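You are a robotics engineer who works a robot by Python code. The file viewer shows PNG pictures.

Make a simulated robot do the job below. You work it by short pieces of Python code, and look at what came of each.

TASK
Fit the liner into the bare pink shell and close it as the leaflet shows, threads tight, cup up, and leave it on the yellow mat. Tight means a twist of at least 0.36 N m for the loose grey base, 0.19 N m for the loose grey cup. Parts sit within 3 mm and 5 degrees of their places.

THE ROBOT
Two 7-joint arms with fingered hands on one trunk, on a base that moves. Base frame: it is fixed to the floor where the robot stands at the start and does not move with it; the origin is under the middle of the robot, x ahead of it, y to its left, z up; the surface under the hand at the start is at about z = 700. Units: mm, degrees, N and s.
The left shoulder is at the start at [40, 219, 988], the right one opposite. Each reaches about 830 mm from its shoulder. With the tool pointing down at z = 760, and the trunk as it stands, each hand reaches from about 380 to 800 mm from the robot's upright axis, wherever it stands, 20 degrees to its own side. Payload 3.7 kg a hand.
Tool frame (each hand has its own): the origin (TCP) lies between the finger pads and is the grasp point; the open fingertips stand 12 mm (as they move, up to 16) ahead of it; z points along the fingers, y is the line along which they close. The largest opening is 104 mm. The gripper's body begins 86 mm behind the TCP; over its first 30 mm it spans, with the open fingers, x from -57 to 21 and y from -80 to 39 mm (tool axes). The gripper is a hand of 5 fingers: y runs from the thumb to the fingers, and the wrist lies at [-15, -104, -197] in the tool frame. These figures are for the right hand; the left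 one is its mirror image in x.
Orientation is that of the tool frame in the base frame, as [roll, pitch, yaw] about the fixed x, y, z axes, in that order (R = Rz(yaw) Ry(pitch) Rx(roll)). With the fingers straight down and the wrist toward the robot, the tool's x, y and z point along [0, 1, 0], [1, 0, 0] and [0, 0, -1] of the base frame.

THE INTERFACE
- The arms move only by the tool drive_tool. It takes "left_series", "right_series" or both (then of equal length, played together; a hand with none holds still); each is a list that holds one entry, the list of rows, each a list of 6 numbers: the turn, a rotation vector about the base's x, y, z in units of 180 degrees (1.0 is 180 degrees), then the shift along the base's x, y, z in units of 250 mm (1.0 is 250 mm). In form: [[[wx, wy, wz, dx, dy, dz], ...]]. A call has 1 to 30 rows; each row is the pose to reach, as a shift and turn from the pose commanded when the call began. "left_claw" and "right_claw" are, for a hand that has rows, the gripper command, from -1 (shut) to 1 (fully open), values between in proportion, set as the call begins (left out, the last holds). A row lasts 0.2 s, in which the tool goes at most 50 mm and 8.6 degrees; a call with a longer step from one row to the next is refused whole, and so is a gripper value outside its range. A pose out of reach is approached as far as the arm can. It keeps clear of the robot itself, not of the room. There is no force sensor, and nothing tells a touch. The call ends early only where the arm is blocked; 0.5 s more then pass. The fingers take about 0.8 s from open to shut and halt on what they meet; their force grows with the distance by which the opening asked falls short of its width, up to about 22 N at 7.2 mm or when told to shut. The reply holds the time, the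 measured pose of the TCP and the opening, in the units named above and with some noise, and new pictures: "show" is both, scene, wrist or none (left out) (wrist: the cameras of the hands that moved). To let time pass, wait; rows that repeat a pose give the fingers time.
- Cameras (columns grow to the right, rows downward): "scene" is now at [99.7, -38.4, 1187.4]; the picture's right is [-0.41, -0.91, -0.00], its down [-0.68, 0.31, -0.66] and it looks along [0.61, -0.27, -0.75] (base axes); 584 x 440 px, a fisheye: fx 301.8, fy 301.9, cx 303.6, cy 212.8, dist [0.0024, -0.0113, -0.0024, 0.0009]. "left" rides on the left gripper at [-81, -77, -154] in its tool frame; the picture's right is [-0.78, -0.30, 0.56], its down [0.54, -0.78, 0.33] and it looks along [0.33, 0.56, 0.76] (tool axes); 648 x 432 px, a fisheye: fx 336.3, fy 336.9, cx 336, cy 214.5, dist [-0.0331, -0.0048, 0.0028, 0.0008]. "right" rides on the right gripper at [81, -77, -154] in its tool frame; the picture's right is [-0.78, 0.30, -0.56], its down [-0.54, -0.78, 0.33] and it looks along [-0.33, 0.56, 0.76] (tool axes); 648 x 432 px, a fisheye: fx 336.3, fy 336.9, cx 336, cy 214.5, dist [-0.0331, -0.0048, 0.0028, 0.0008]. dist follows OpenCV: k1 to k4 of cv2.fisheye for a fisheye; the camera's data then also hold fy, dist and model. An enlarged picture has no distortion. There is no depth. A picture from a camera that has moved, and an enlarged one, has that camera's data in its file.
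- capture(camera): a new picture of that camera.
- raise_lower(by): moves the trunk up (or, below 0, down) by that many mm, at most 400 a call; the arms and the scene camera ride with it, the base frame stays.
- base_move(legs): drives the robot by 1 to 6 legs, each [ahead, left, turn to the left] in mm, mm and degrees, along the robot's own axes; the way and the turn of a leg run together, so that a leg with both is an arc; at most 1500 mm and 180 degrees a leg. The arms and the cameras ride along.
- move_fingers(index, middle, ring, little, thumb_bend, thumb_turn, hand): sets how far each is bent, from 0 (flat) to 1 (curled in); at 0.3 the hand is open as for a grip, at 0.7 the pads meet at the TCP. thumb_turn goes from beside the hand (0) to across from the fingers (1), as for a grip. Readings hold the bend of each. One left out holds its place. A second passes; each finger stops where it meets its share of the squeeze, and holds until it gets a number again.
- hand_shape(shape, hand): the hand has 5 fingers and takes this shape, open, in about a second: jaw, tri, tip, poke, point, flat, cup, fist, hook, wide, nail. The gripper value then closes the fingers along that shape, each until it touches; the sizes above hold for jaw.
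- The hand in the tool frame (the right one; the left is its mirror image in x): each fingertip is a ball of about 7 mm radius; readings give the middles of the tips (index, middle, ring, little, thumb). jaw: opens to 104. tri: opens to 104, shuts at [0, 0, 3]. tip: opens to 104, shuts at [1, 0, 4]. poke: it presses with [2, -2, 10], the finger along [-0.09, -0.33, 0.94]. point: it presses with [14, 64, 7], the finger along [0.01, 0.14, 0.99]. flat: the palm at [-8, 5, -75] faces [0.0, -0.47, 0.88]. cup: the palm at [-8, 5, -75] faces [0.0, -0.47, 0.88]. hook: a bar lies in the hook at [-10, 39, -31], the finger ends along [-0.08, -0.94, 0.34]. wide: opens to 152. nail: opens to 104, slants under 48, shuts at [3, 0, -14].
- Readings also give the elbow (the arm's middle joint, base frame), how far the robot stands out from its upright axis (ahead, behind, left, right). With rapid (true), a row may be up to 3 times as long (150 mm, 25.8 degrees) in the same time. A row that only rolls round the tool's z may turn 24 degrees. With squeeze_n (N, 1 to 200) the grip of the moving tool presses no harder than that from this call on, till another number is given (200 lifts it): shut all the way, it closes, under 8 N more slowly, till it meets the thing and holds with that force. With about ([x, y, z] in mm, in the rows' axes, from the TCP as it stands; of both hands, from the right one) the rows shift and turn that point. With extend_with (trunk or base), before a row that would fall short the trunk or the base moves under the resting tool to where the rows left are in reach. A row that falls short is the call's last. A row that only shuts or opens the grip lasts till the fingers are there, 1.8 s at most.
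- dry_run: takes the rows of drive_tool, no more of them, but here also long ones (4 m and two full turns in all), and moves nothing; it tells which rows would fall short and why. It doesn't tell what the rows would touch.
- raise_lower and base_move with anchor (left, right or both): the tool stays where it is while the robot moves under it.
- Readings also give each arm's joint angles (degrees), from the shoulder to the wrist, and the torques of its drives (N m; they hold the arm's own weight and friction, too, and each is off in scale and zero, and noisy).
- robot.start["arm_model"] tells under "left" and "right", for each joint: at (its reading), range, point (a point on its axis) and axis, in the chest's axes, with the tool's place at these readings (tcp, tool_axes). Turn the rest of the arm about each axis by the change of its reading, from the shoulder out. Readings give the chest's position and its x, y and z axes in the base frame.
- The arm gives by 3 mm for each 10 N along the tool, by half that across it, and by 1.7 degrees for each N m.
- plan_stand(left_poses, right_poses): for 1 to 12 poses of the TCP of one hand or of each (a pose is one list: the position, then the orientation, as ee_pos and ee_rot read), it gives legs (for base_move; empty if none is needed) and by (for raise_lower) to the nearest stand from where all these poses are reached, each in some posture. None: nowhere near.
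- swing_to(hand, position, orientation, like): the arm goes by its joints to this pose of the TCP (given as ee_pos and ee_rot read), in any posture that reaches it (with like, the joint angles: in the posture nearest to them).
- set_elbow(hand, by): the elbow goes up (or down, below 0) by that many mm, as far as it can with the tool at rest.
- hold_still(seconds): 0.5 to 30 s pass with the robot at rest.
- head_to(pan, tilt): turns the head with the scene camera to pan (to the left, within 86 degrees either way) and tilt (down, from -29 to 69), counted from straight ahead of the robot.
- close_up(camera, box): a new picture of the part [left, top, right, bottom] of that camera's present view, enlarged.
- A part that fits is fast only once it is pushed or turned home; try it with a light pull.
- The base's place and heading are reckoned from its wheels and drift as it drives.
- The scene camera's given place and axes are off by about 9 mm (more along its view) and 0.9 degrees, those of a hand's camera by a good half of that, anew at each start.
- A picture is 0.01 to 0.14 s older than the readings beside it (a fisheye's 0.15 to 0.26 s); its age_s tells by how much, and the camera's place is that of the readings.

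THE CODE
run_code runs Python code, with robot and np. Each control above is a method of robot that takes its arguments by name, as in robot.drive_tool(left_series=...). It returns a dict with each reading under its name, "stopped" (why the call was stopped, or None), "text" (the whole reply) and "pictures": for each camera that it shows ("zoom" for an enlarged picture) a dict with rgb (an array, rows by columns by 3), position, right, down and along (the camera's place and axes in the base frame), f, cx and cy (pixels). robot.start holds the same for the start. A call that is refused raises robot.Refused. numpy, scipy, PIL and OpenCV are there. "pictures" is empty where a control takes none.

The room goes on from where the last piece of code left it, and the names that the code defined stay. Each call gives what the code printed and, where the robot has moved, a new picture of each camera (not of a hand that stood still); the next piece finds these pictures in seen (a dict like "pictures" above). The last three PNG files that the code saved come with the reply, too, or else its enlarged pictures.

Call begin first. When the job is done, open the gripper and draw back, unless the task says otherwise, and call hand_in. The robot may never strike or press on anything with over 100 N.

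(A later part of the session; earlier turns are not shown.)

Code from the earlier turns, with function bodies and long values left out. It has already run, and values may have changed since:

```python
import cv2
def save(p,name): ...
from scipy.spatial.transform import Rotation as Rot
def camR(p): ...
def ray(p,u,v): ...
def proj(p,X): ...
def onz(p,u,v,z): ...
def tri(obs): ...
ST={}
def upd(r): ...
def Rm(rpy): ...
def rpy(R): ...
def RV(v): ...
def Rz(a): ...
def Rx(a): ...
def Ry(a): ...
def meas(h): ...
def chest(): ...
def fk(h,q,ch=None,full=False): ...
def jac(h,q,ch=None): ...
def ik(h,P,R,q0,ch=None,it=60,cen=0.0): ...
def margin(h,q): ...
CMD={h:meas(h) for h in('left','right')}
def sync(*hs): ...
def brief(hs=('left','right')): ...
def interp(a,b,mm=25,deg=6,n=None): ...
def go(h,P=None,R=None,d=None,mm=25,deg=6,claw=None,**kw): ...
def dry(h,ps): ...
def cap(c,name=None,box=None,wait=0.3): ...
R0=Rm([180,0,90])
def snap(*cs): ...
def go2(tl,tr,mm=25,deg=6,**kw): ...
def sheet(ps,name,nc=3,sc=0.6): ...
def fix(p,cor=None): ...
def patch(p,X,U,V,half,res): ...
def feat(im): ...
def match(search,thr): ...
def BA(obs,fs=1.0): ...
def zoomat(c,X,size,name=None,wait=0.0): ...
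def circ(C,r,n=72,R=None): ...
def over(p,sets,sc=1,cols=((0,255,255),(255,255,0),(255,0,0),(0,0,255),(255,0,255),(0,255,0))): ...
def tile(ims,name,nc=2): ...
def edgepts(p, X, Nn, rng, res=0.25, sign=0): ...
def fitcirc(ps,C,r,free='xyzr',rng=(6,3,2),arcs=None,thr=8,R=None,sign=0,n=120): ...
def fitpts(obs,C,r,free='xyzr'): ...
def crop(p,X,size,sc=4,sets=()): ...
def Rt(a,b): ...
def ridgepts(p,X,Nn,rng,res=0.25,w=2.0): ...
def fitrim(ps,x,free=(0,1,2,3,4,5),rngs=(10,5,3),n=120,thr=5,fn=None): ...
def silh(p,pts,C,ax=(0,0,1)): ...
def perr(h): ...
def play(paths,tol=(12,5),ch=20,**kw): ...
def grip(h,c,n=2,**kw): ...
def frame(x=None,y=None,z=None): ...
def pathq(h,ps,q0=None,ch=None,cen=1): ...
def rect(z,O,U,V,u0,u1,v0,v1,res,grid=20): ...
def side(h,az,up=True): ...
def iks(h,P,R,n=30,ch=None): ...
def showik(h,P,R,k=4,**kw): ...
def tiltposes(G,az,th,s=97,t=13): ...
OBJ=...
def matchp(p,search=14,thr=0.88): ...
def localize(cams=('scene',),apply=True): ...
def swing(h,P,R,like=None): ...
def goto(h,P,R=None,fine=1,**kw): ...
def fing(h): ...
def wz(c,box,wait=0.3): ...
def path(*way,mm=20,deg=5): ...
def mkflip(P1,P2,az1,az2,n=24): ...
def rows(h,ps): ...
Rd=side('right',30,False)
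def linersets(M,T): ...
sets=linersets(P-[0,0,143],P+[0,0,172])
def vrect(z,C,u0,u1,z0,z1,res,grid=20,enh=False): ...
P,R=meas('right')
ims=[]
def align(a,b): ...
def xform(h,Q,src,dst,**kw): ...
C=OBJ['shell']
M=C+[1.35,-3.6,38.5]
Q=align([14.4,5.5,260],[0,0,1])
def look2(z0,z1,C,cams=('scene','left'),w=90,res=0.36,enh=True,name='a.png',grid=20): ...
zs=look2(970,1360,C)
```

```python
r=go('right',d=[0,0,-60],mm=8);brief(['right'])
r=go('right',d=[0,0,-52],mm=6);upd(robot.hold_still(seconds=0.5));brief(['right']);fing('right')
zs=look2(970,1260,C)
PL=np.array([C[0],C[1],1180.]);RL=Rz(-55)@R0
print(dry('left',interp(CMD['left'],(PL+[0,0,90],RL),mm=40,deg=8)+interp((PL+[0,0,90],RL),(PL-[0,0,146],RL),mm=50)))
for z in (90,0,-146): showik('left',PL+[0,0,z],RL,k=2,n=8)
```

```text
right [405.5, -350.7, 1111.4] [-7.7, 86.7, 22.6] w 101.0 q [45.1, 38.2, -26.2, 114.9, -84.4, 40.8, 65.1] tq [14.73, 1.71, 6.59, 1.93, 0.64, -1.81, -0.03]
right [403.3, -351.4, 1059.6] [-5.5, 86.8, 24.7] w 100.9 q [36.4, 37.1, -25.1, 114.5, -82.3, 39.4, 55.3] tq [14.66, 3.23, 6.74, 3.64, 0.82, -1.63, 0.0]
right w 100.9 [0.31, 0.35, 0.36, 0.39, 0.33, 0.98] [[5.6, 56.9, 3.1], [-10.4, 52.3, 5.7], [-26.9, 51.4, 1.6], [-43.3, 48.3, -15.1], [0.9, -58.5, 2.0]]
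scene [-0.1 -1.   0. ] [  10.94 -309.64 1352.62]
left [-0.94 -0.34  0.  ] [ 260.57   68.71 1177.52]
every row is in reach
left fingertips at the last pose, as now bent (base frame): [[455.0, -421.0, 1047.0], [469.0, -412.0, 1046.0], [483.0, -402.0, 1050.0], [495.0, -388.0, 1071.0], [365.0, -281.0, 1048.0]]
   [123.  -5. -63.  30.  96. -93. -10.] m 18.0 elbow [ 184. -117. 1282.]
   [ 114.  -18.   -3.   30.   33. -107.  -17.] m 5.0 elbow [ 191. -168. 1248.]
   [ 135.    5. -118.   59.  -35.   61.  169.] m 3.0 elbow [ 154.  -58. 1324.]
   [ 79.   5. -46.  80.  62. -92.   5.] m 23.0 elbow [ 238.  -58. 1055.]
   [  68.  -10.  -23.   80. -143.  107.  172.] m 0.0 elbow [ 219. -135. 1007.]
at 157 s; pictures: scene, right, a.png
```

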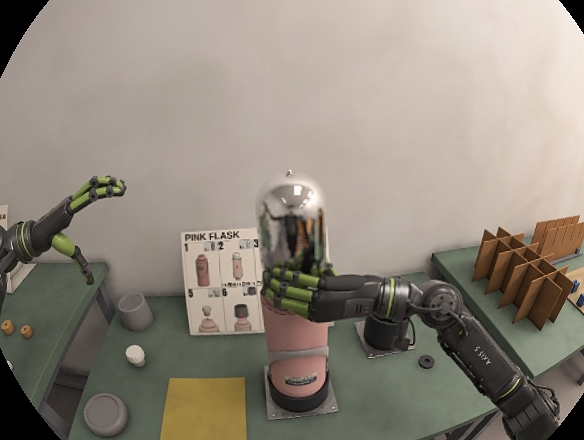

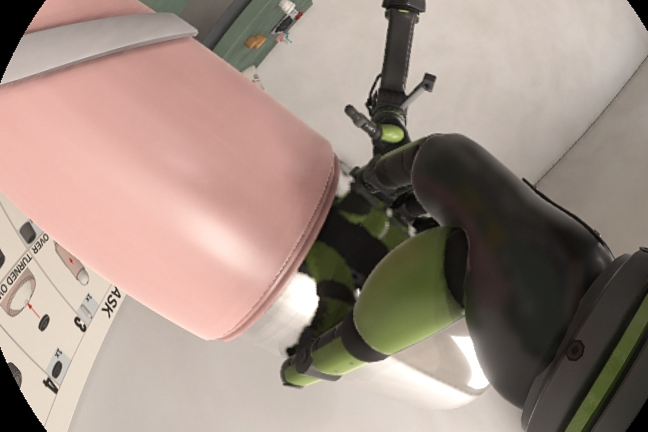

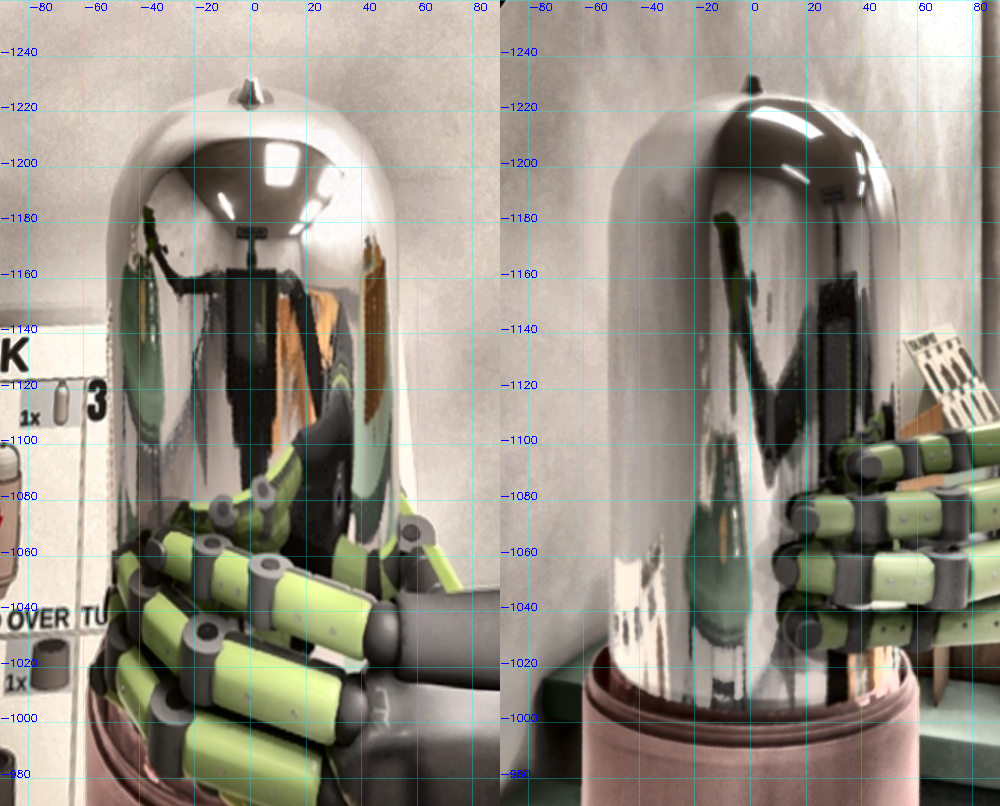

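```python
PL=np.array([C[0]-0.5,C[1]-0.8,1174.])-RL[:,0]*8
r=goto('left',[400,-130,1248],RL,fine=0,mm=20)
r=goto('left',PL+[0,0,72],RL,mm=15);upd(robot.hold_still(seconds=0.7));brief();print(PL,perr('left'));fing('right')
upd(robot.head_to(pan=-5,tilt=20))
z=zoomat('scene',C+[0,0,220],380,None,0.4);P,R=meas('left')
tile([over(z,[P+np.array(ST['left_fingertips'])@R.T,circ([C[0],C[1],1178],50.5),[[C[0],C[1],1232]]])],'a.png',1)
```

```text
left [406.4, -352.7, 1246.2] [179.9, -0.4, 34.6] w 151.1 q [118.5, 0.8, -64.4, 44.9, 96.2, -90.4, -2.7] tq [17.58, 2.83, 3.46, -1.01, -0.02, 0.74, 0.14]
right [404.7, -351.6, 1059.4] [-5.5, 86.7, 24.8] w 100.9 q [36.3, 37.1, -25.2, 114.8, -82.5, 39.3, 55.5] tq [14.18, 2.71, 6.41, 3.4, 0.76, -1.67, 0.06]
[ 406.15 -354.19 1174.  ] (array([0.25, 1.49, 0.2 ]), array([ 0.15, -0.39, -0.4 ]))
right w 100.9 [0.32, 0.35, 0.36, 0.39, 0.33, 0.98] [[6.3, 55.4, 4.1], [-10.4, 52.3, 5.7], [-26.9, 52.3, 0.3], [-43.3, 48.3, -15.1], [0.9, -58.5, 2.0]]
at 167 s; pictures: scene, left, a.png
```

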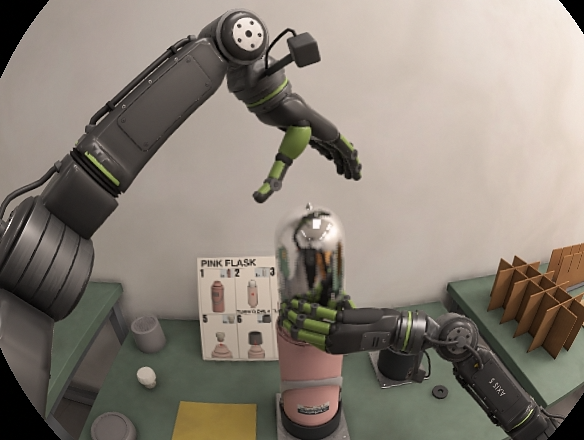

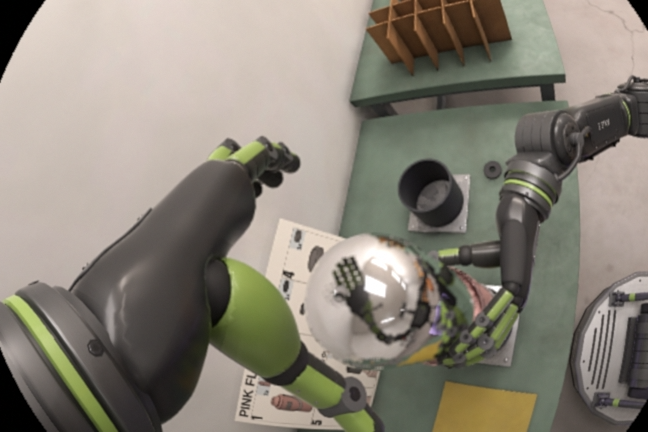

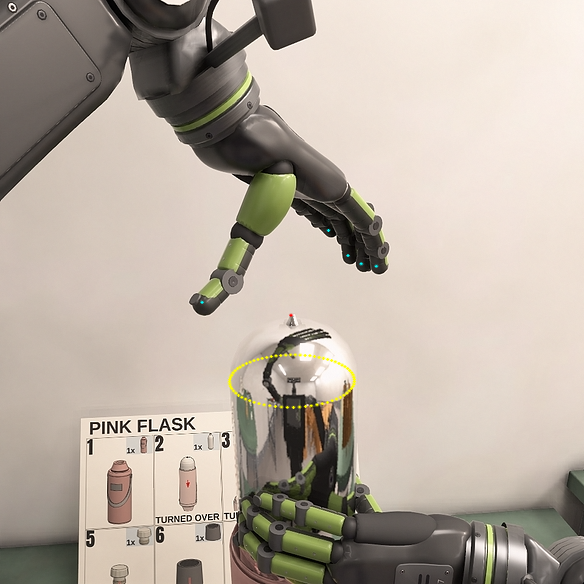

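```python
r=goto('left',PL,RL,mm=10);upd(robot.hold_still(seconds=0.5));brief();print(perr('left'))
z=zoomat('scene',C+[0,0,170],260,None,0.4);P,R=meas('left');ims=[over(z,[P+np.array(ST['left_fingertips'])@R.T,circ([C[0],C[1],1178],50.5),[[C[0],C[1],1232]]])]
r=grip('left',0.6,3);fing('left')
r=grip('left',-1,8);fing('left');fing('right');brief()
z=zoomat('scene',C+[0,0,170],260,None,0.4);P,R=meas('left');ims.append(over(z,[P+np.array(ST['left_fingertips'])@R.T,circ([C[0],C[1],1178],50.5),[[C[0],C[1],1232]]]))
tile(ims,'a.png')
```

```text
left [406.4, -352.9, 1174.6] [179.7, 0.0, 35.1] w 151.1 q [110.2, 8.0, -67.8, 63.1, 94.3, -83.5, 5.5] tq [18.0, 2.13, 4.76, -1.35, -0.1, 0.71, 0.14]
right [404.7, -351.6, 1059.4] [-5.5, 86.7, 24.8] w 101.5 q [36.6, 37.2, -25.1, 114.8, -82.6, 39.4, 55.9] tq [13.94, 2.63, 6.58, 3.45, 0.72, -1.66, 0.03]
(array([0.25, 1.29, 0.6 ]), array([-0.25, -0.17,  0.1 ]))
left w 122.5 [0.26, 0.25, 0.24, 0.19, 0.0, 0.98] [[-6.2, 67.0, -2.9], [10.7, 67.5, -0.8], [27.5, 67.8, -4.7], [42.7, 64.7, -24.6], [-0.2, -68.1, -3.4]]
left w 103.6 [0.31, 0.34, 0.35, 0.4, 0.35, 0.97] [[-5.9, 57.8, 2.9], [11.1, 54.2, 3.4], [27.6, 53.2, 1.8], [41.7, 47.3, -14.2], [-0.2, -56.7, 1.7]]
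right w 100.8 [0.32, 0.35, 0.36, 0.39, 0.33, 0.97] [[7.2, 56.5, 4.7], [-9.6, 51.2, 5.9], [-25.5, 52.1, 1.5], [-43.3, 48.3, -15.1], [0.7, -59.3, 2.5]]
left [406.2, -354.4, 1173.9] [-179.9, 0.1, 34.9] w 103.6 q [110.4, 7.7, -67.7, 62.4, 94.6, -83.9, 5.1] tq [16.59, 2.35, 3.95, -1.21, -0.22, 0.61, 0.13]
right [403.2, -350.3, 1059.6] [-7.0, 86.8, 23.2] w 100.8 q [36.5, 37.1, -25.2, 114.7, -82.5, 39.5, 55.6] tq [15.11, 2.7, 7.18, 4.09, 0.86, -2.18, 0.03]
at 174 s; pictures: scene, left, a.png
```

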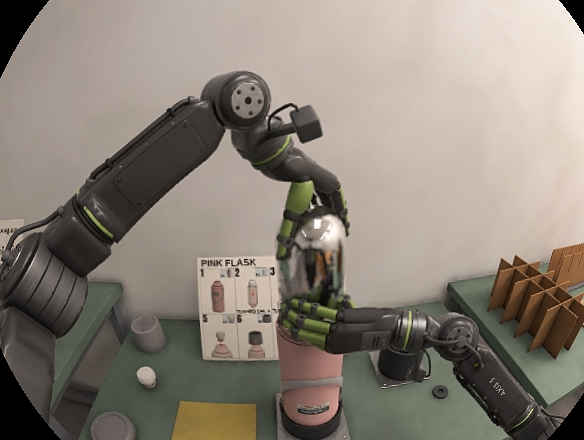

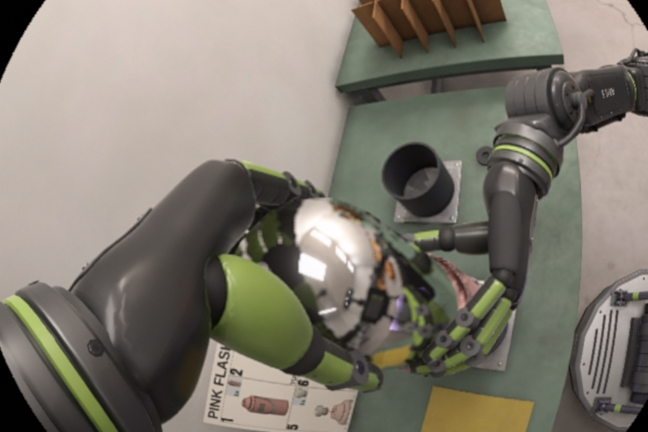

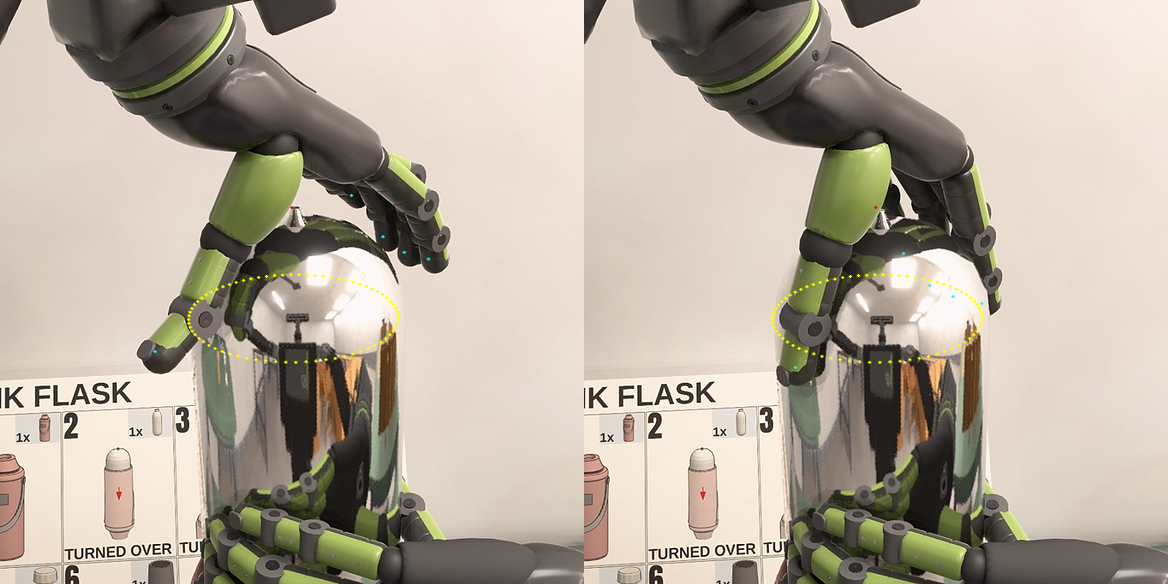

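```python
def tqs(n=4):
    o={'left':[],'right':[]}
    for k in range(n):
        upd(robot.hold_still(seconds=0.5))
        for h in o:o[h].append(ST[h+'_joint torques'])
    return {h:np.mean(v,0) for h,v in o.items()}
t=tqs(2);print(t)
for k in range(3):
    r=go('left',d=[0,0,2]);t=tqs(2);print(k,t,ST['left_ee_pos'],ST['right_ee_pos']);fing('left')
z=zoomat('scene',C+[0,0,170],260,None,0.2);P,R=meas('left');ims[0]=ims[1];ims[1]=over(z,[P+np.array(ST['left_fingertips'])@R.T,circ([C[0],C[1],1178],50.5),[[C[0],C[1],1232]]])
tile(ims,'a.png')
```

```text
{'left': array([16.7 ,  2.02,  3.92, -1.15, -0.15,  0.48,  0.11]), 'right': array([15.23,  2.77,  7.33,  3.7 ,  0.86, -2.12,  0.02])}
0 {'left': array([17.73,  2.27,  4.58, -1.37, -0.1 ,  0.64,  0.11]), 'right': array([13.81,  2.07,  6.47,  3.07,  0.8 , -1.62, -0.01])} [405.5, -353.9, 1175.6] [404.4, -351.8, 1058.7]
left w 95.5 [0.31, 0.34, 0.35, 0.4, 0.36, 0.98] [[-5.9, 57.8, 2.9], [11.1, 54.2, 3.4], [27.6, 53.2, 1.8], [41.7, 47.3, -14.2], [-0.6, -56.1, 1.9]]
1 {'left': array([19.23,  2.61,  5.5 , -1.38, -0.13,  0.98,  0.14]), 'right': array([12.87,  3.19,  5.31,  2.67,  0.56, -1.04,  0.11])} [406.6, -353.7, 1177.0] [404.4, -351.8, 1059.3]
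left w 92.7 [0.32, 0.34, 0.35, 0.4, 0.36, 0.98] [[-6.1, 57.2, 3.1], [11.4, 53.4, 4.4], [27.7, 52.4, 1.7], [41.7, 47.3, -14.2], [-0.6, -56.1, 1.9]]
2 {'left': array([20.85,  3.23,  6.1 , -1.5 , -0.17,  0.96,  0.15]), 'right': array([11.34,  4.12,  4.84,  1.9 ,  0.31, -0.73,  0.23])} [407.3, -354.2, 1178.4] [404.2, -351.4, 1059.1]
left w 101.6 [0.3, 0.35, 0.36, 0.4, 0.28, 0.98] [[-6.1, 58.0, 3.3], [10.5, 52.5, 4.2], [27.0, 52.2, 1.3], [41.7, 47.3, -14.2], [1.5, -59.1, 1.6]]
at 180 s; pictures: scene, right, left, a.png
```

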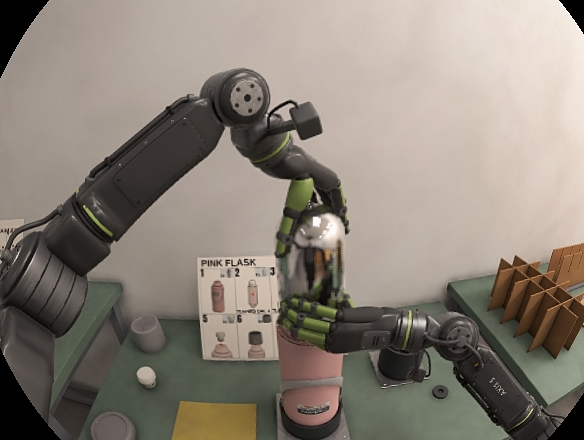

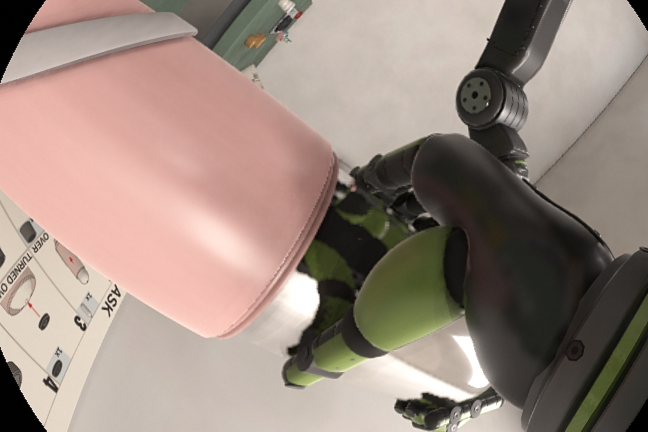

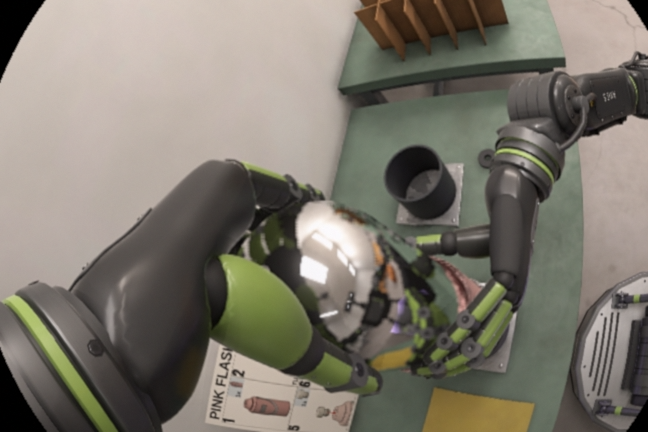

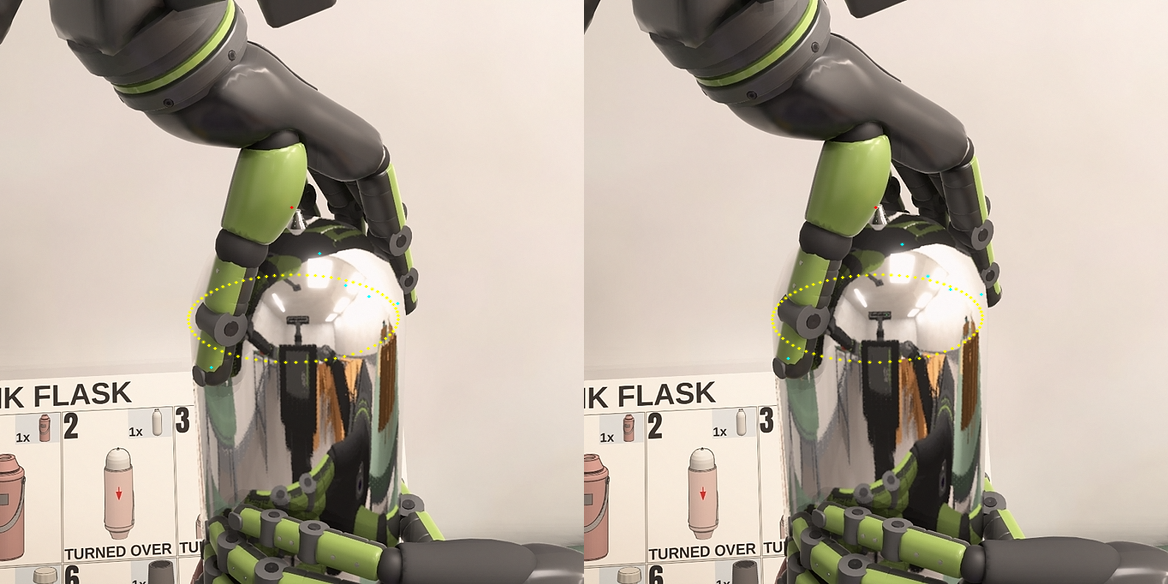

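```python
r=go('left',d=[0,0,2])
for k in range(4):
    t=tqs(2);print(k,t,ST['left_ee_pos'],ST['right_ee_pos'])
fing('left')
z=zoomat('scene',C+[0,0,170],260,None,0.2);P,R=meas('left');ims[0]=ims[1];ims[1]=over(z,[P+np.array(ST['left_fingertips'])@R.T,circ([C[0],C[1],1178],50.5),[[C[0],C[1],1232]]])
tile(ims,'a.png')
```

```text
0 {'left': array([22.08,  2.53,  6.6 , -1.83, -0.05,  1.16,  0.11]), 'right': array([10.62,  4.27,  4.15,  1.38,  0.41, -0.36,  0.3 ])} [406.7, -354.7, 1180.5] [405.3, -352.2, 1060.1]
1 {'left': array([21.61,  3.  ,  6.76, -1.58, -0.06,  1.25,  0.17]), 'right': array([10.37,  3.99,  4.21,  1.37,  0.42, -0.45,  0.35])} [406.6, -354.8, 1180.6] [405.3, -352.3, 1060.1]
2 {'left': array([21.7 ,  3.18,  6.72, -1.65, -0.06,  1.24,  0.16]), 'right': array([10.57,  3.75,  4.11,  1.2 ,  0.42, -0.43,  0.34])} [406.7, -354.7, 1180.5] [405.2, -352.3, 1060.1]
3 {'left': array([21.67,  2.71,  6.64, -1.79, -0.17,  1.41,  0.16]), 'right': array([10.45,  3.26,  3.92,  1.83,  0.53, -0.39,  0.33])} [406.5, -354.6, 1180.6] [405.5, -352.5, 1060.0]
left w 103.0 [0.31, 0.34, 0.35, 0.4, 0.33, 0.98] [[-5.0, 58.1, 3.1], [10.4, 52.7, 5.0], [27.5, 52.0, 1.5], [41.7, 47.3, -14.2], [-0.4, -57.8, 2.8]]
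at 185 s; pictures: scene, a.png
```

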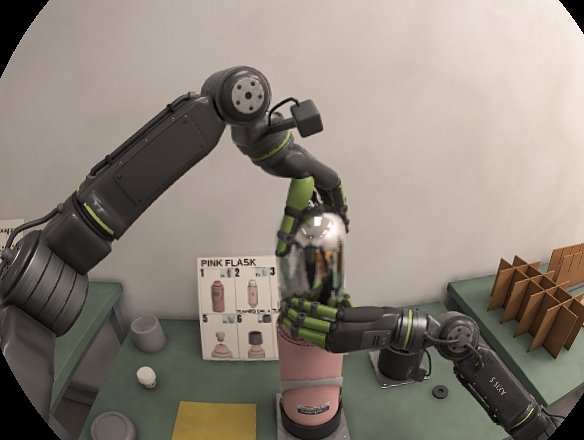

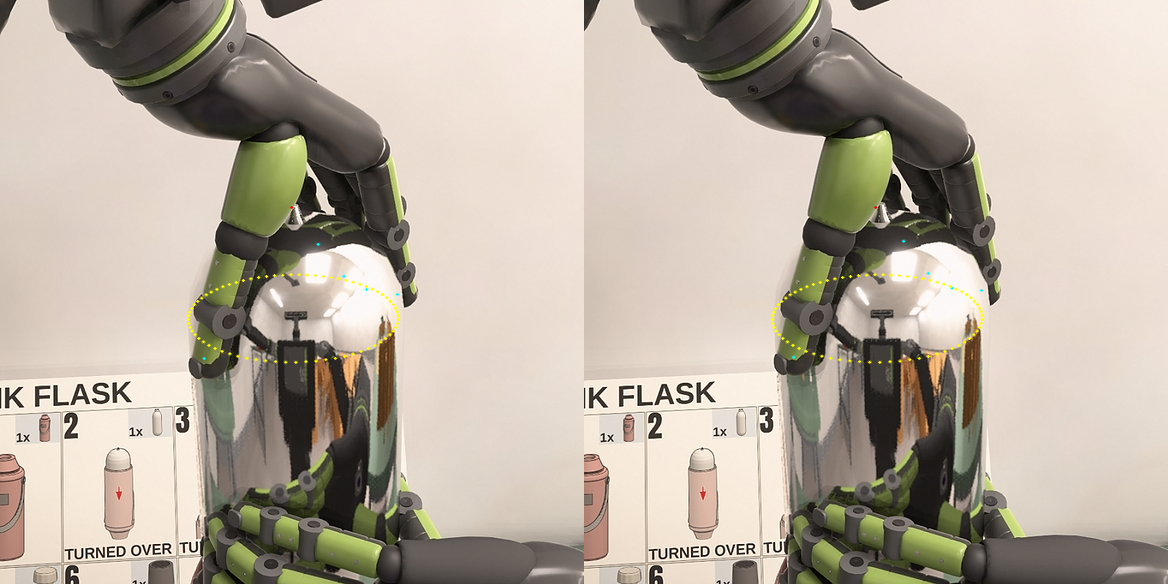

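```python
r=go('left',d=[0,0,-2.5]);r=grip('right',0.55,4);r=grip('right',1,3);fing('right');fing('left')
r=go('right',d=-CMD['right'][1][:,2]*140+[0,0,5],mm=20)
r=go('left',d=[0,0,-70],mm=10);brief();fing('left')
upd(robot.head_to(pan=-5,tilt=32))
zs=look2(960,1200,C,cams=('scene','right'))
```

```text
right w 151.5 [0.14, 0.16, 0.12, 0.0, 0.0, 1.0] [[5.6, 82.5, -13.8], [-10.4, 83.0, -12.8], [-28.1, 83.6, -17.3], [-45.0, 76.7, -37.1], [0.9, -82.6, -14.2]]
left w 102.2 [0.3, 0.35, 0.36, 0.4, 0.35, 0.98] [[-6.1, 57.2, 3.3], [10.3, 52.2, 4.8], [26.4, 51.8, 2.2], [41.7, 47.3, -14.2], [0.4, -57.9, 2.1]]
left [405.2, -354.3, 1109.6] [179.9, 0.1, 35.1] w 101.9 q [102.4, 12.1, -70.0, 74.1, 89.9, -78.1, 9.7] tq [20.18, 1.35, 6.69, -1.61, -0.22, 1.03, 0.1]
right [282.6, -420.0, 1056.6] [-4.0, 86.7, 26.3] w 151.5 q [5.1, 52.5, 1.1, 136.9, -68.2, 37.2, 50.3] tq [6.57, 7.77, 4.34, 1.72, 0.65, -0.8, 0.25]
left w 101.9 [0.31, 0.35, 0.36, 0.4, 0.35, 0.98] [[-6.5, 57.2, 3.4], [10.3, 52.2, 4.8], [27.1, 51.1, 1.9], [41.7, 47.3, -14.2], [0.4, -57.9, 2.1]]
scene [-0.1  -0.99  0.  ] [   9.24 -306.5  1342.68]
right [ 0.7  -0.72  0.  ] [ 196.17 -559.3   973.5 ]
at 195 s; pictures: scene, right, left, a.png
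```

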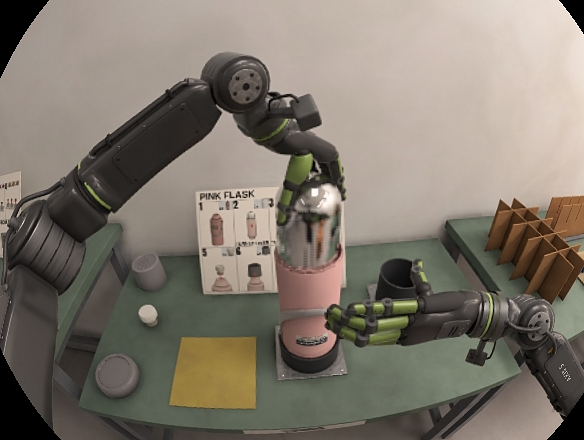

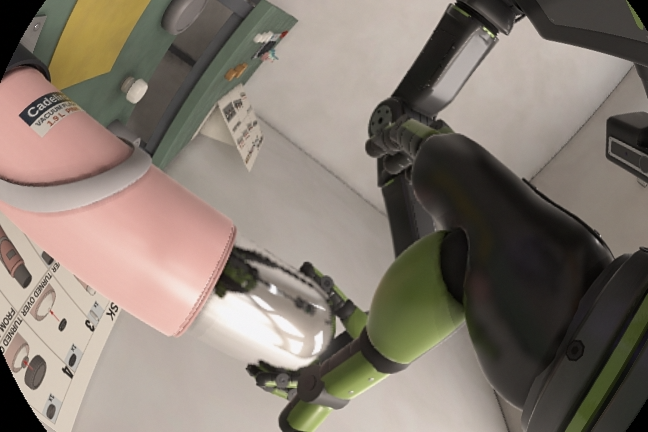

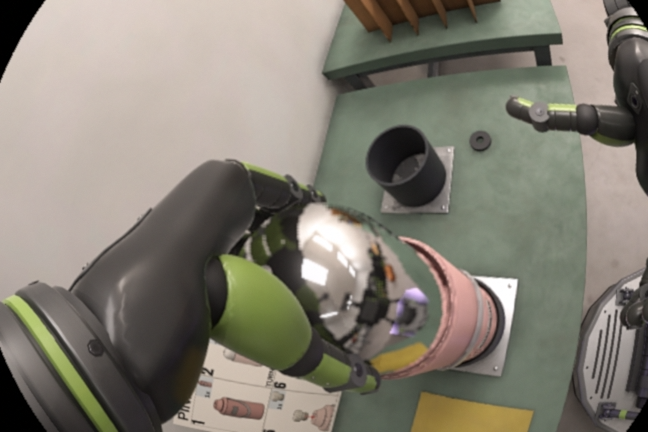

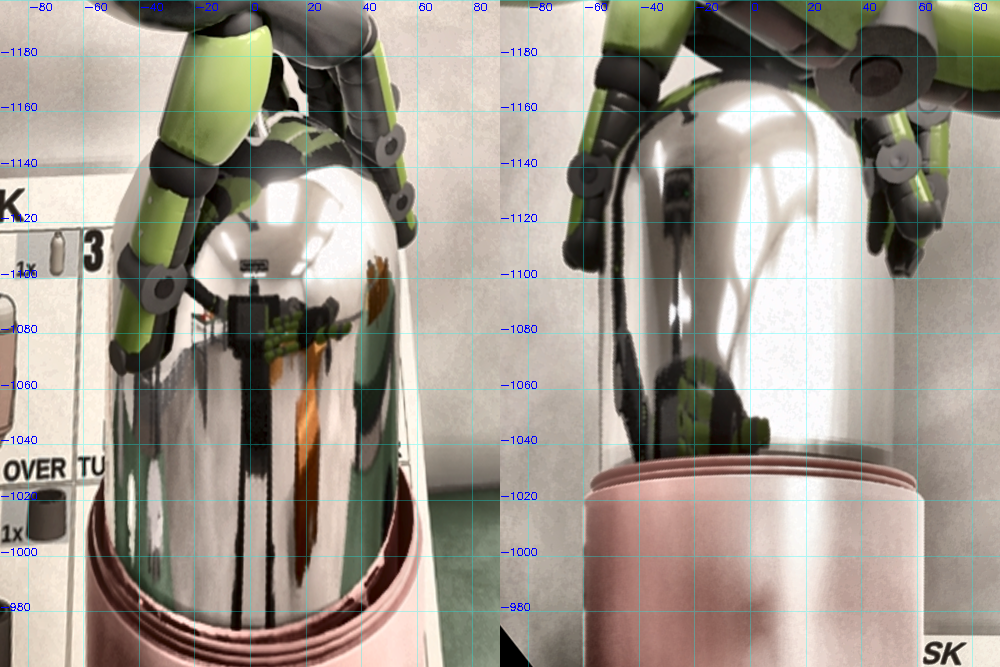

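```python
for dz in(-40,-29):
    r=go('left',d=[0,0,dz],mm=6);t=tqs(1);print(t['left'],ST['left_ee_pos']);fing('left')
zs=look2(960,1120,C,cams=('scene','right'))
Rg2=side('right',35);G=np.array([C[0],C[1],925.])
pre=(G-Rg2[:,2]*135,Rg2)
P,R=CMD['right']
fl=mkflip(pre[0]+[0,-60,40],P+[0,-60,0],35,30,24)[::-1]
ps=[fl[0]]+fl[1:]+[pre,(G,Rg2)]
print(dry('right',ps));print([o[0].round(0) for o in pathq('right',ps)][::4])
```

```text
[20.08  1.74  7.02 -1.06 -0.24  0.96  0.13] [406.5, -354.1, 1069.2]
left w 102.6 [0.31, 0.35, 0.36, 0.4, 0.35, 0.98] [[-6.5, 57.2, 3.4], [10.3, 52.2, 4.8], [27.8, 51.2, 1.1], [41.7, 47.3, -14.2], [0.4, -57.9, 2.1]]
[20.83  0.8   7.3  -1.07 -0.25  1.04  0.15] [405.5, -354.7, 1041.6]
left w 102.6 [0.31, 0.35, 0.36, 0.4, 0.35, 0.98] [[-6.5, 57.2, 3.4], [10.3, 52.2, 4.8], [28.2, 50.7, 1.9], [41.7, 47.3, -14.2], [0.4, -57.9, 2.1]]
scene [-0.1  -0.99  0.  ] [   9.25 -306.3  1339.88]
right [ 0.7  -0.72  0.  ] [ 196.07 -559.2   973.5 ]
right hand would fall short: row 25 (row 25: joint 4 at its end (1 is at the shoulder); short by 3.0 mm and 8.0 degrees; another posture of the arm reaches the last pose; with extend_with the robot looks for a place from which the rows are in reach)
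right fingertips at the last pose, as now bent (base frame): [[447.0, -424.0, 931.0], [449.0, -424.0, 914.0], [446.0, -427.0, 897.0], [425.0, -433.0, 880.0], [352.0, -289.0, 925.0]]
[array([ -4.,  55.,  17., 131., -54.,  47.,  43.]), array([ -8.,  42.,  15., 127., -43.,  44.,  47.]), array([-12.,  31.,  12., 126., -34.,  38.,  54.]), array([-17.,  21.,   8., 128., -23.,  27.,  60.]), array([-21.,  13.,   4., 132., -10.,  12.,  63.]), array([-23.,   4.,   2., 139.,   1.,  -8.,  69.]), array([-22.,   1.,   0., 144.,  -5., -34.,  95.])]
at 199 s; pictures: scene, left, a.png
```

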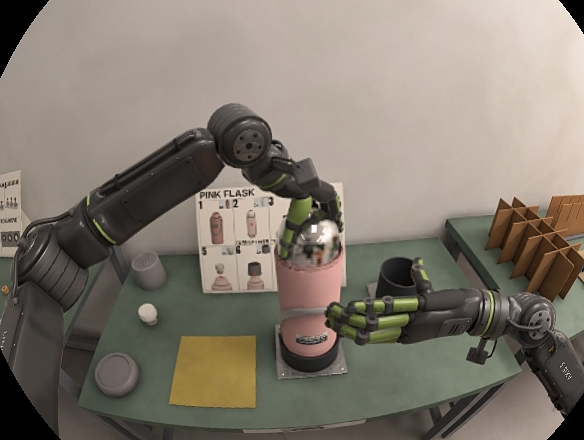

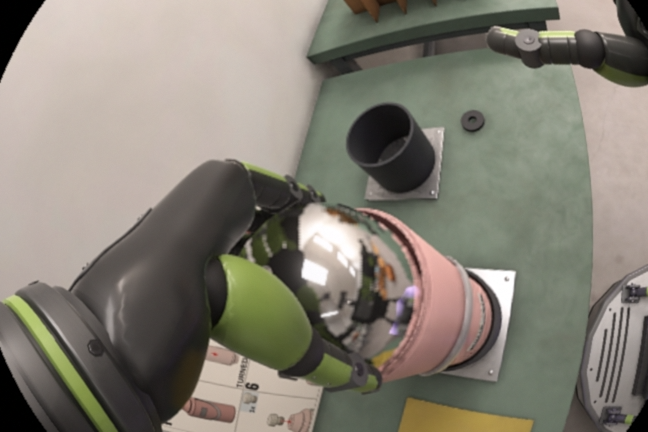

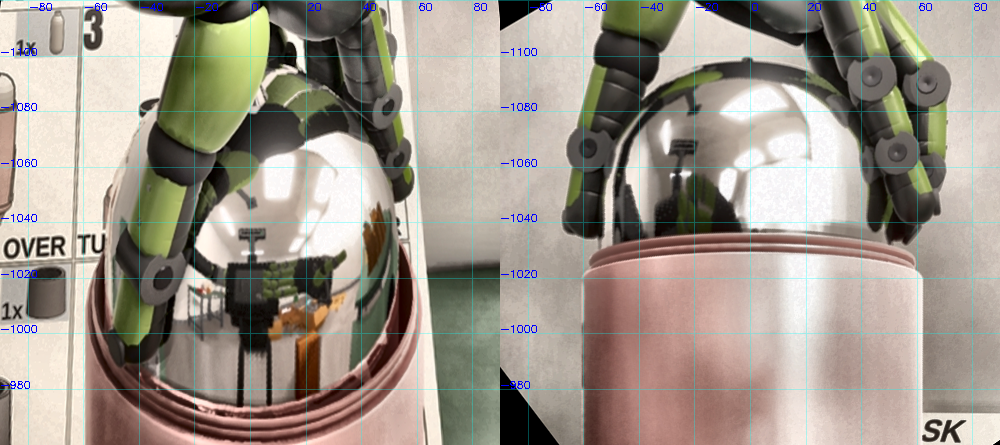

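```python
Rd2=side('right',35,False);G=np.array([C[0],C[1],930.])
axis=Rd2[:,2].copy()
def rig(pose,G,shift,th):
    Q=RV(axis*-th);return (G+shift+Q@(pose[0]-G),Q@pose[1])
seq=[(np.array([0,0,40.]),0),(np.array([0,0,80.]),0)]+[(np.array([25*t,-20*t,80.]),80*t) for t in np.linspace(0.1,1,10)]
pr=[(G-axis*110,Rd2),(G,Rd2)]+[rig((G,Rd2),G,s,t) for s,t in seq]
pl=[CMD['left']]*2+[rig(CMD['left'],G,s,t) for s,t in seq]
print(robot.dry_run(left_series=rows('left',pl),right_series=rows('right',pr))['text'])
for h,pp in(('right',pr),('left',pl)):
    for o in pathq(h,pp)[1::3]: print(h,o[0].round(0),round(o[1],1),fk(h,o[0],full=True)[2][3])
r=goto('right',G-axis*110,Rd2,mm=20);upd(robot.hold_still(seconds=0.5));brief()
upd(robot.head_to(pan=-5,tilt=42))
zs=look2(690,1060,C,cams=('scene','right'),enh=False,res=0.4)
```

```text
every row is in reach
left fingertips at the last pose, as now bent (base frame): [[371.0, -298.0, 1086.0], [386.0, -290.0, 1081.0], [398.0, -277.0, 1080.0], [400.0, -256.0, 1080.0], [365.0, -278.0, 973.0]]
right fingertips at the last pose, as now bent (base frame): [[420.0, -370.0, 928.0], [411.0, -355.0, 930.0], [398.0, -344.0, 932.0], [373.0, -342.0, 942.0], [433.0, -389.0, 1092.0]]
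right [ 25.  32. -25. 101. -68.  47.  26.] 0.0 [  57.15 -671.17  866.14]
right [ 39.  40. -32. 107. -73.  43.  40.] 0.0 [  95.15 -706.49  922.59]
right [ 51.  46. -43. 110. -85.  45.  39.] 0.0 [ 113.48 -728.72  971.82]
right [  63.   48.  -56.  113. -101.   49.   39.] 0.0 [ 128.4  -737.74 1015.17]
right [  73.   48.  -67.  117. -119.   55.   40.] 0.0 [ 142.17 -735.54 1046.88]
left [ 97.  15. -75.  81.  86. -71.  12.] 0.0 [ 232.42  -10.68 1147.98]
left [102.  19. -71.  84.  90. -70.  13.] 0.0 [ 221.14   12.53 1177.96]
left [ 86.  37. -64. 110.  72. -48.  23.] 0.0 [ 187.34  103.5  1098.17]
left [ 59.  46. -55. 121.  43. -21.  31.] 0.0 [128.76 142.24 995.82]
left [ 30.  37. -42. 114.  23.  11.  27.] 0.0 [ 65.46 105.09 885.54]
left [405.5, -354.8, 1041.6] [179.9, 0.1, 35.0] w 102.6 q [96.3, 15.0, -73.7, 80.9, 85.7, -72.2, 12.3] tq [20.46, 1.07, 7.3, -1.15, -0.26, 1.1, 0.15]
right [323.3, -411.7, 930.7] [-166.4, 90.0, -131.4] w 151.5 q [3.7, 40.8, -8.3, 117.9, -63.3, 49.7, 25.3] tq [7.37, 5.99, 4.24, 3.68, 0.99, -0.37, 0.24]
scene [-0.1  -0.99  0.  ] [   3.42 -305.61 1322.04]
right [ 0.78 -0.62  0.  ] [ 243.83 -560.62  856.63]
at 203 s; pictures: scene, right, a.png
```

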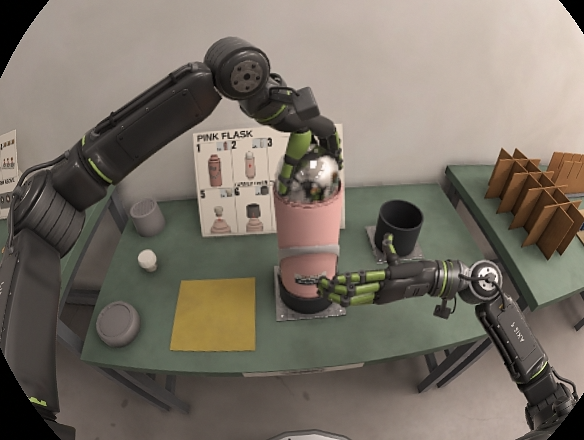

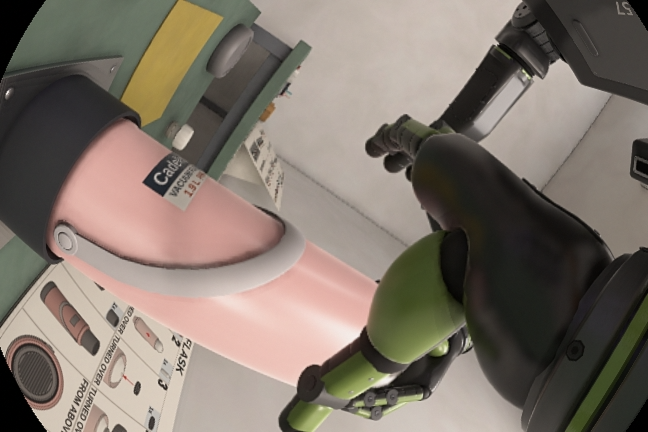

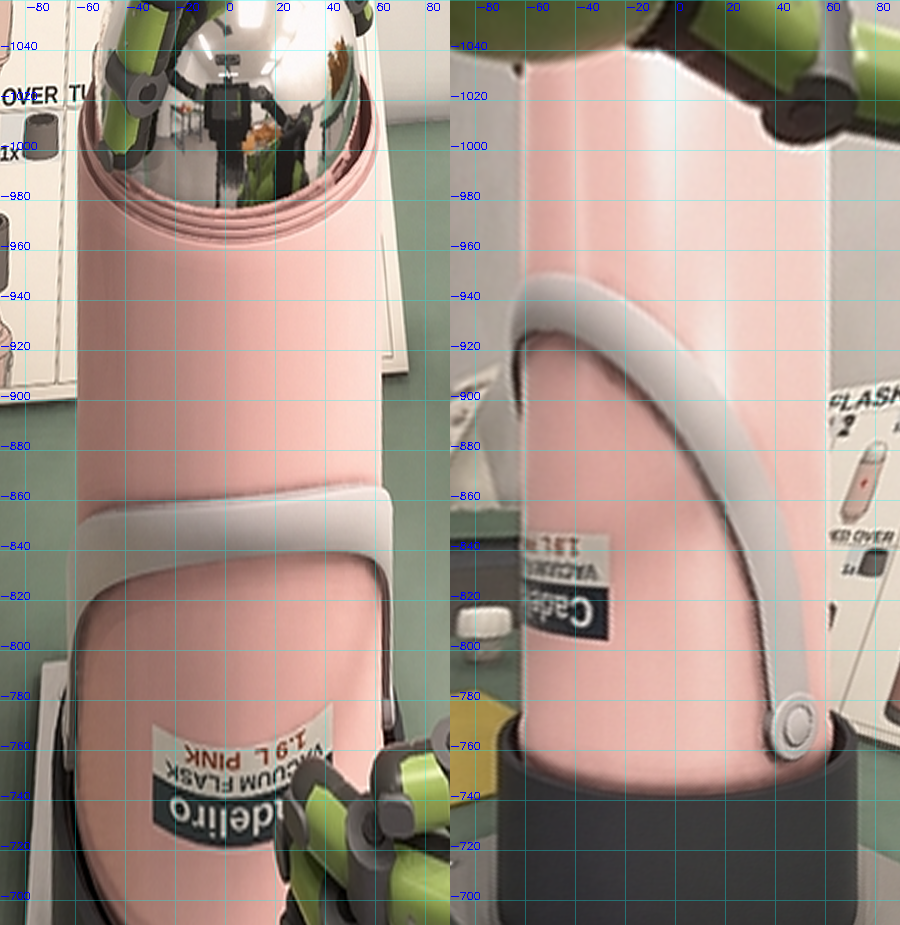

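```python
G=np.array([C[0],C[1],960.]);Pg=G-Rd2[:,2]*1.5-Rd2[:,1]*1.0
r=goto('right',Pg-axis*100,Rd2,fine=0);r=goto('right',Pg-axis*30,Rd2,mm=10);r=goto('right',Pg,Rd2,mm=6);upd(robot.hold_still(seconds=0.5));brief();print(Pg)
ims=[zoomat('scene',G+[0,0,20],260)['rgb']]
r=grip('right',0.8,3);r=grip('right',-1,8);fing('right');fing('left');brief()
ims.append(zoomat('scene',G+[0,0,20],260,None,0.3)['rgb']);tile(ims,'a.png')
```

```text
left [405.5, -354.6, 1041.7] [179.9, 0.1, 35.0] w 102.7 q [96.4, 15.0, -73.7, 81.0, 85.7, -72.2, 12.4] tq [20.39, 1.08, 7.35, -1.06, -0.26, 1.11, 0.18]
right [413.1, -350.7, 958.3] [-166.4, 90.0, -131.4] w 151.5 q [27.1, 31.6, -22.8, 103.8, -72.5, 47.9, 33.7] tq [11.57, 3.41, 4.25, 3.49, 0.86, -0.51, 0.23]
[ 412.54 -350.48  960.  ]
right w 114.6 [0.29, 0.28, 0.28, 0.28, 0.38, 0.97] [[5.6, 64.3, -1.7], [-10.3, 64.0, 2.3], [-28.4, 62.8, -1.1], [-42.8, 59.9, -21.2], [0.0, -64.1, -0.4]]
left w 102.9 [0.31, 0.34, 0.35, 0.4, 0.34, 0.98] [[-5.6, 57.2, 2.8], [10.9, 53.5, 4.2], [28.5, 52.0, 2.1], [41.7, 47.3, -14.2], [1.3, -56.7, 1.8]]
left [405.3, -354.5, 1041.4] [179.9, 0.1, 35.0] w 102.9 q [96.3, 15.1, -73.7, 81.2, 85.6, -72.2, 12.4] tq [20.17, 0.96, 7.27, -0.82, 0.04, 1.06, 0.15]
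right [412.7, -351.8, 959.0] [-103.9, 89.6, -69.1] w 114.6 q [27.1, 31.8, -22.9, 104.1, -72.8, 47.8, 33.8] tq [11.41, 3.18, 3.82, 3.16, 1.03, -0.5, 0.35]
at 213 s; pictures: scene, right, a.png
```

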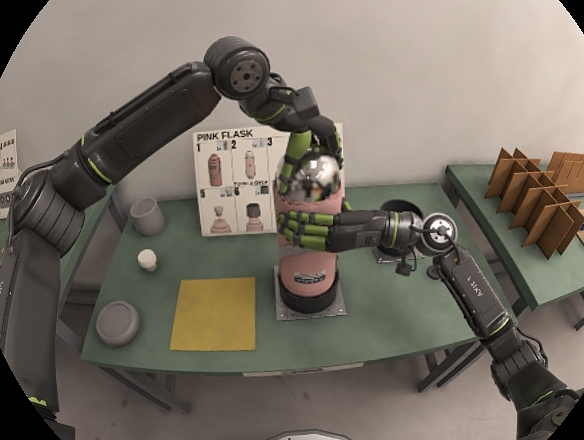

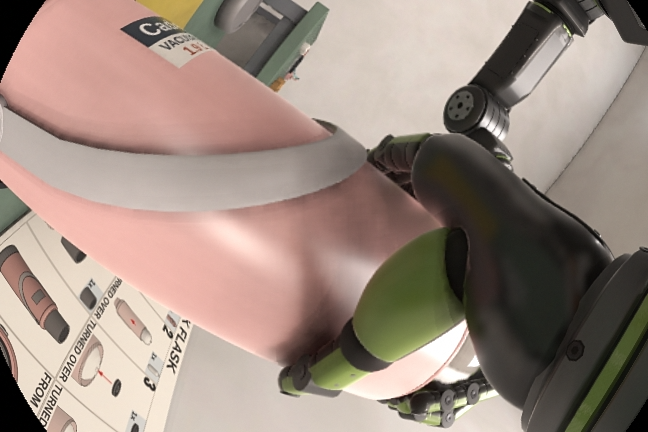

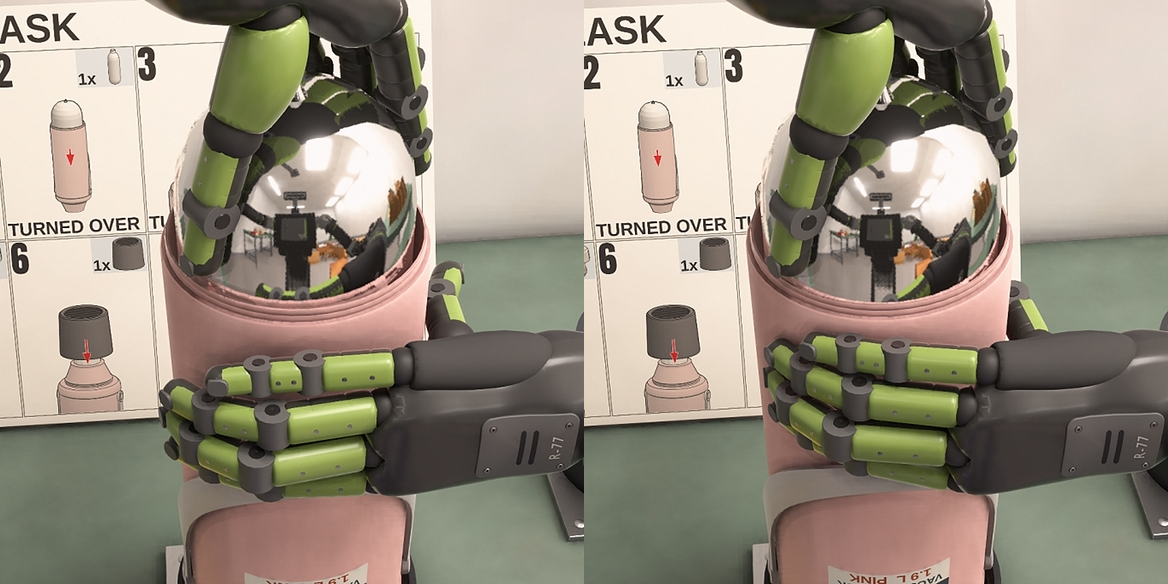

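```python
def wrench(h,dt):
    J,P,R=jac(h,ST[h+'_joint angles']);J=J.copy();J[:3]/=1000
    W=np.array([1,1,1,1.5,6,6,8.]);lam=np.diag([.02,.02,.02,.3,.3,.3])
    A=np.vstack([J.T*W[:,None],lam]);return np.linalg.lstsq(A,np.r_[dt*W,np.zeros(6)],rcond=None)[0]
t0=tqs(2)
for k in range(3):
    r=go('right',d=[0,0,-2.5]);t=tqs(2);print(k,wrench('right',t['right']-t0['right']),ST['right_ee_pos']);fing('right')
r=go('right',d=[0,0,7.5],mm=3);t=tqs(2);print(wrench('right',t['right']-t0['right']),ST['right_ee_pos']);fing('right')
```

```text
0 [ 1.54 -0.97 -3.51 -0.05 -0.11  0.08] [411.3, -351.6, 958.9]
right w 113.4 [0.29, 0.27, 0.28, 0.29, 0.38, 0.98] [[5.6, 64.3, -1.7], [-10.6, 63.3, 2.2], [-28.0, 63.5, -2.1], [-44.0, 59.0, -20.7], [-2.0, -64.2, -0.7]]
1 [-0.16 -3.56 -6.23 -0.12 -0.06  0.07] [411.5, -351.4, 958.0]
right w 112.9 [0.29, 0.28, 0.28, 0.29, 0.38, 0.98] [[5.4, 63.2, -1.8], [-12.6, 62.9, 1.9], [-27.9, 63.3, -0.8], [-44.5, 58.7, -20.5], [-2.0, -64.2, -0.7]]
2 [-0.82 -1.54 -9.92 -0.1  -0.04 -0.44] [411.7, -351.6, 957.8]
right w 113.1 [0.29, 0.28, 0.28, 0.3, 0.37, 0.98] [[5.0, 64.6, -0.7], [-11.9, 64.4, 2.0], [-28.1, 63.2, -1.0], [-43.2, 58.2, -19.7], [-0.7, -64.2, -0.4]]
[-0.68 -2.67 -0.99  0.18  0.17 -0.01] [412.1, -352.4, 959.5]
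right w 113.2 [0.29, 0.28, 0.28, 0.31, 0.37, 0.97] [[5.6, 63.9, -1.0], [-12.3, 63.1, 1.7], [-27.3, 61.6, -0.2], [-43.5, 57.8, -20.5], [0.6, -64.1, 0.3]]
at 221 s; pictures: scene
```

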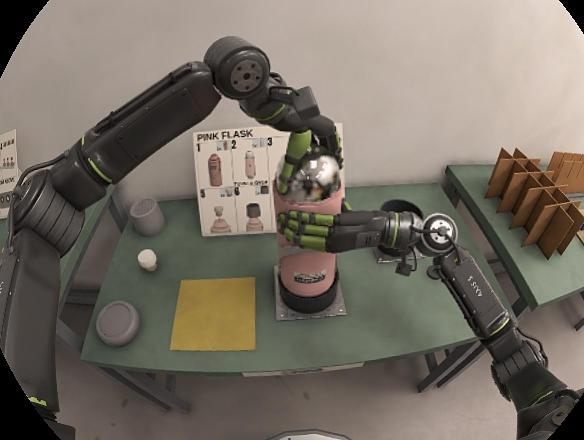

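```python
BR_,BL_=CMD['right'],CMD['left'];MR0=meas('right');tR0=t['right']
def both(seq,**kw):
    return play({'right':[rig(BR_,G,s,t) for s,t in seq],'left':[rig(BL_,G,s,t) for s,t in seq]},ch=30,**kw)
r=both([(np.array([0,0,z]),0) for z in np.linspace(2,15,6)]);t=tqs(1);brief();print(wrench('right',t['right']-tR0))
r=both([(np.array([0,0,z]),0) for z in np.linspace(20,80,11)]);t=tqs(1);brief();fing('left');fing('right')
zs=look2(730,1190,C,cams=('scene',),enh=False,res=0.5)
```

```text
left [408.3, -352.7, 1055.4] [179.9, 0.0, 35.1] w 101.8 q [97.7, 14.5, -72.8, 79.7, 86.6, -73.6, 11.8] tq [20.32, 0.6, 7.31, -0.27, 0.36, 0.94, 0.24]
right [412.0, -351.3, 972.2] [-89.8, 89.8, -54.8] w 112.6 q [28.5, 32.5, -23.1, 105.1, -73.0, 47.5, 36.2] tq [12.92, 2.64, 5.67, 3.83, 0.99, -1.36, 0.19]
[ 0.13  0.51  4.63 -0.36 -0.2  -0.39]
left [407.2, -354.5, 1120.8] [179.9, 0.2, 35.0] w 101.9 q [104.0, 11.4, -69.8, 72.2, 91.1, -79.0, 9.0] tq [20.04, 0.74, 6.57, -0.51, 0.37, 0.88, 0.21]
right [411.3, -351.6, 1039.2] [-73.1, 89.7, -38.1] w 112.9 q [36.2, 34.5, -23.3, 108.4, -75.7, 47.7, 48.0] tq [14.28, 2.76, 6.01, 2.6, 0.85, -1.58, 0.21]
left w 101.9 [0.32, 0.34, 0.35, 0.4, 0.33, 0.98] [[-5.6, 57.2, 2.8], [11.9, 54.7, 5.0], [28.4, 53.0, 1.7], [41.7, 47.3, -14.2], [0.8, -57.2, 1.9]]
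right w 112.9 [0.29, 0.28, 0.28, 0.31, 0.36, 0.97] [[6.4, 63.1, -0.9], [-11.0, 63.9, 2.4], [-27.1, 61.9, 0.0], [-43.3, 56.7, -19.7], [0.9, -63.5, 0.7]]
scene [-0.11 -0.99  0.  ] [   4.63 -305.41 1324.33]
at 226 s; pictures: scene, right, left, a.png
```

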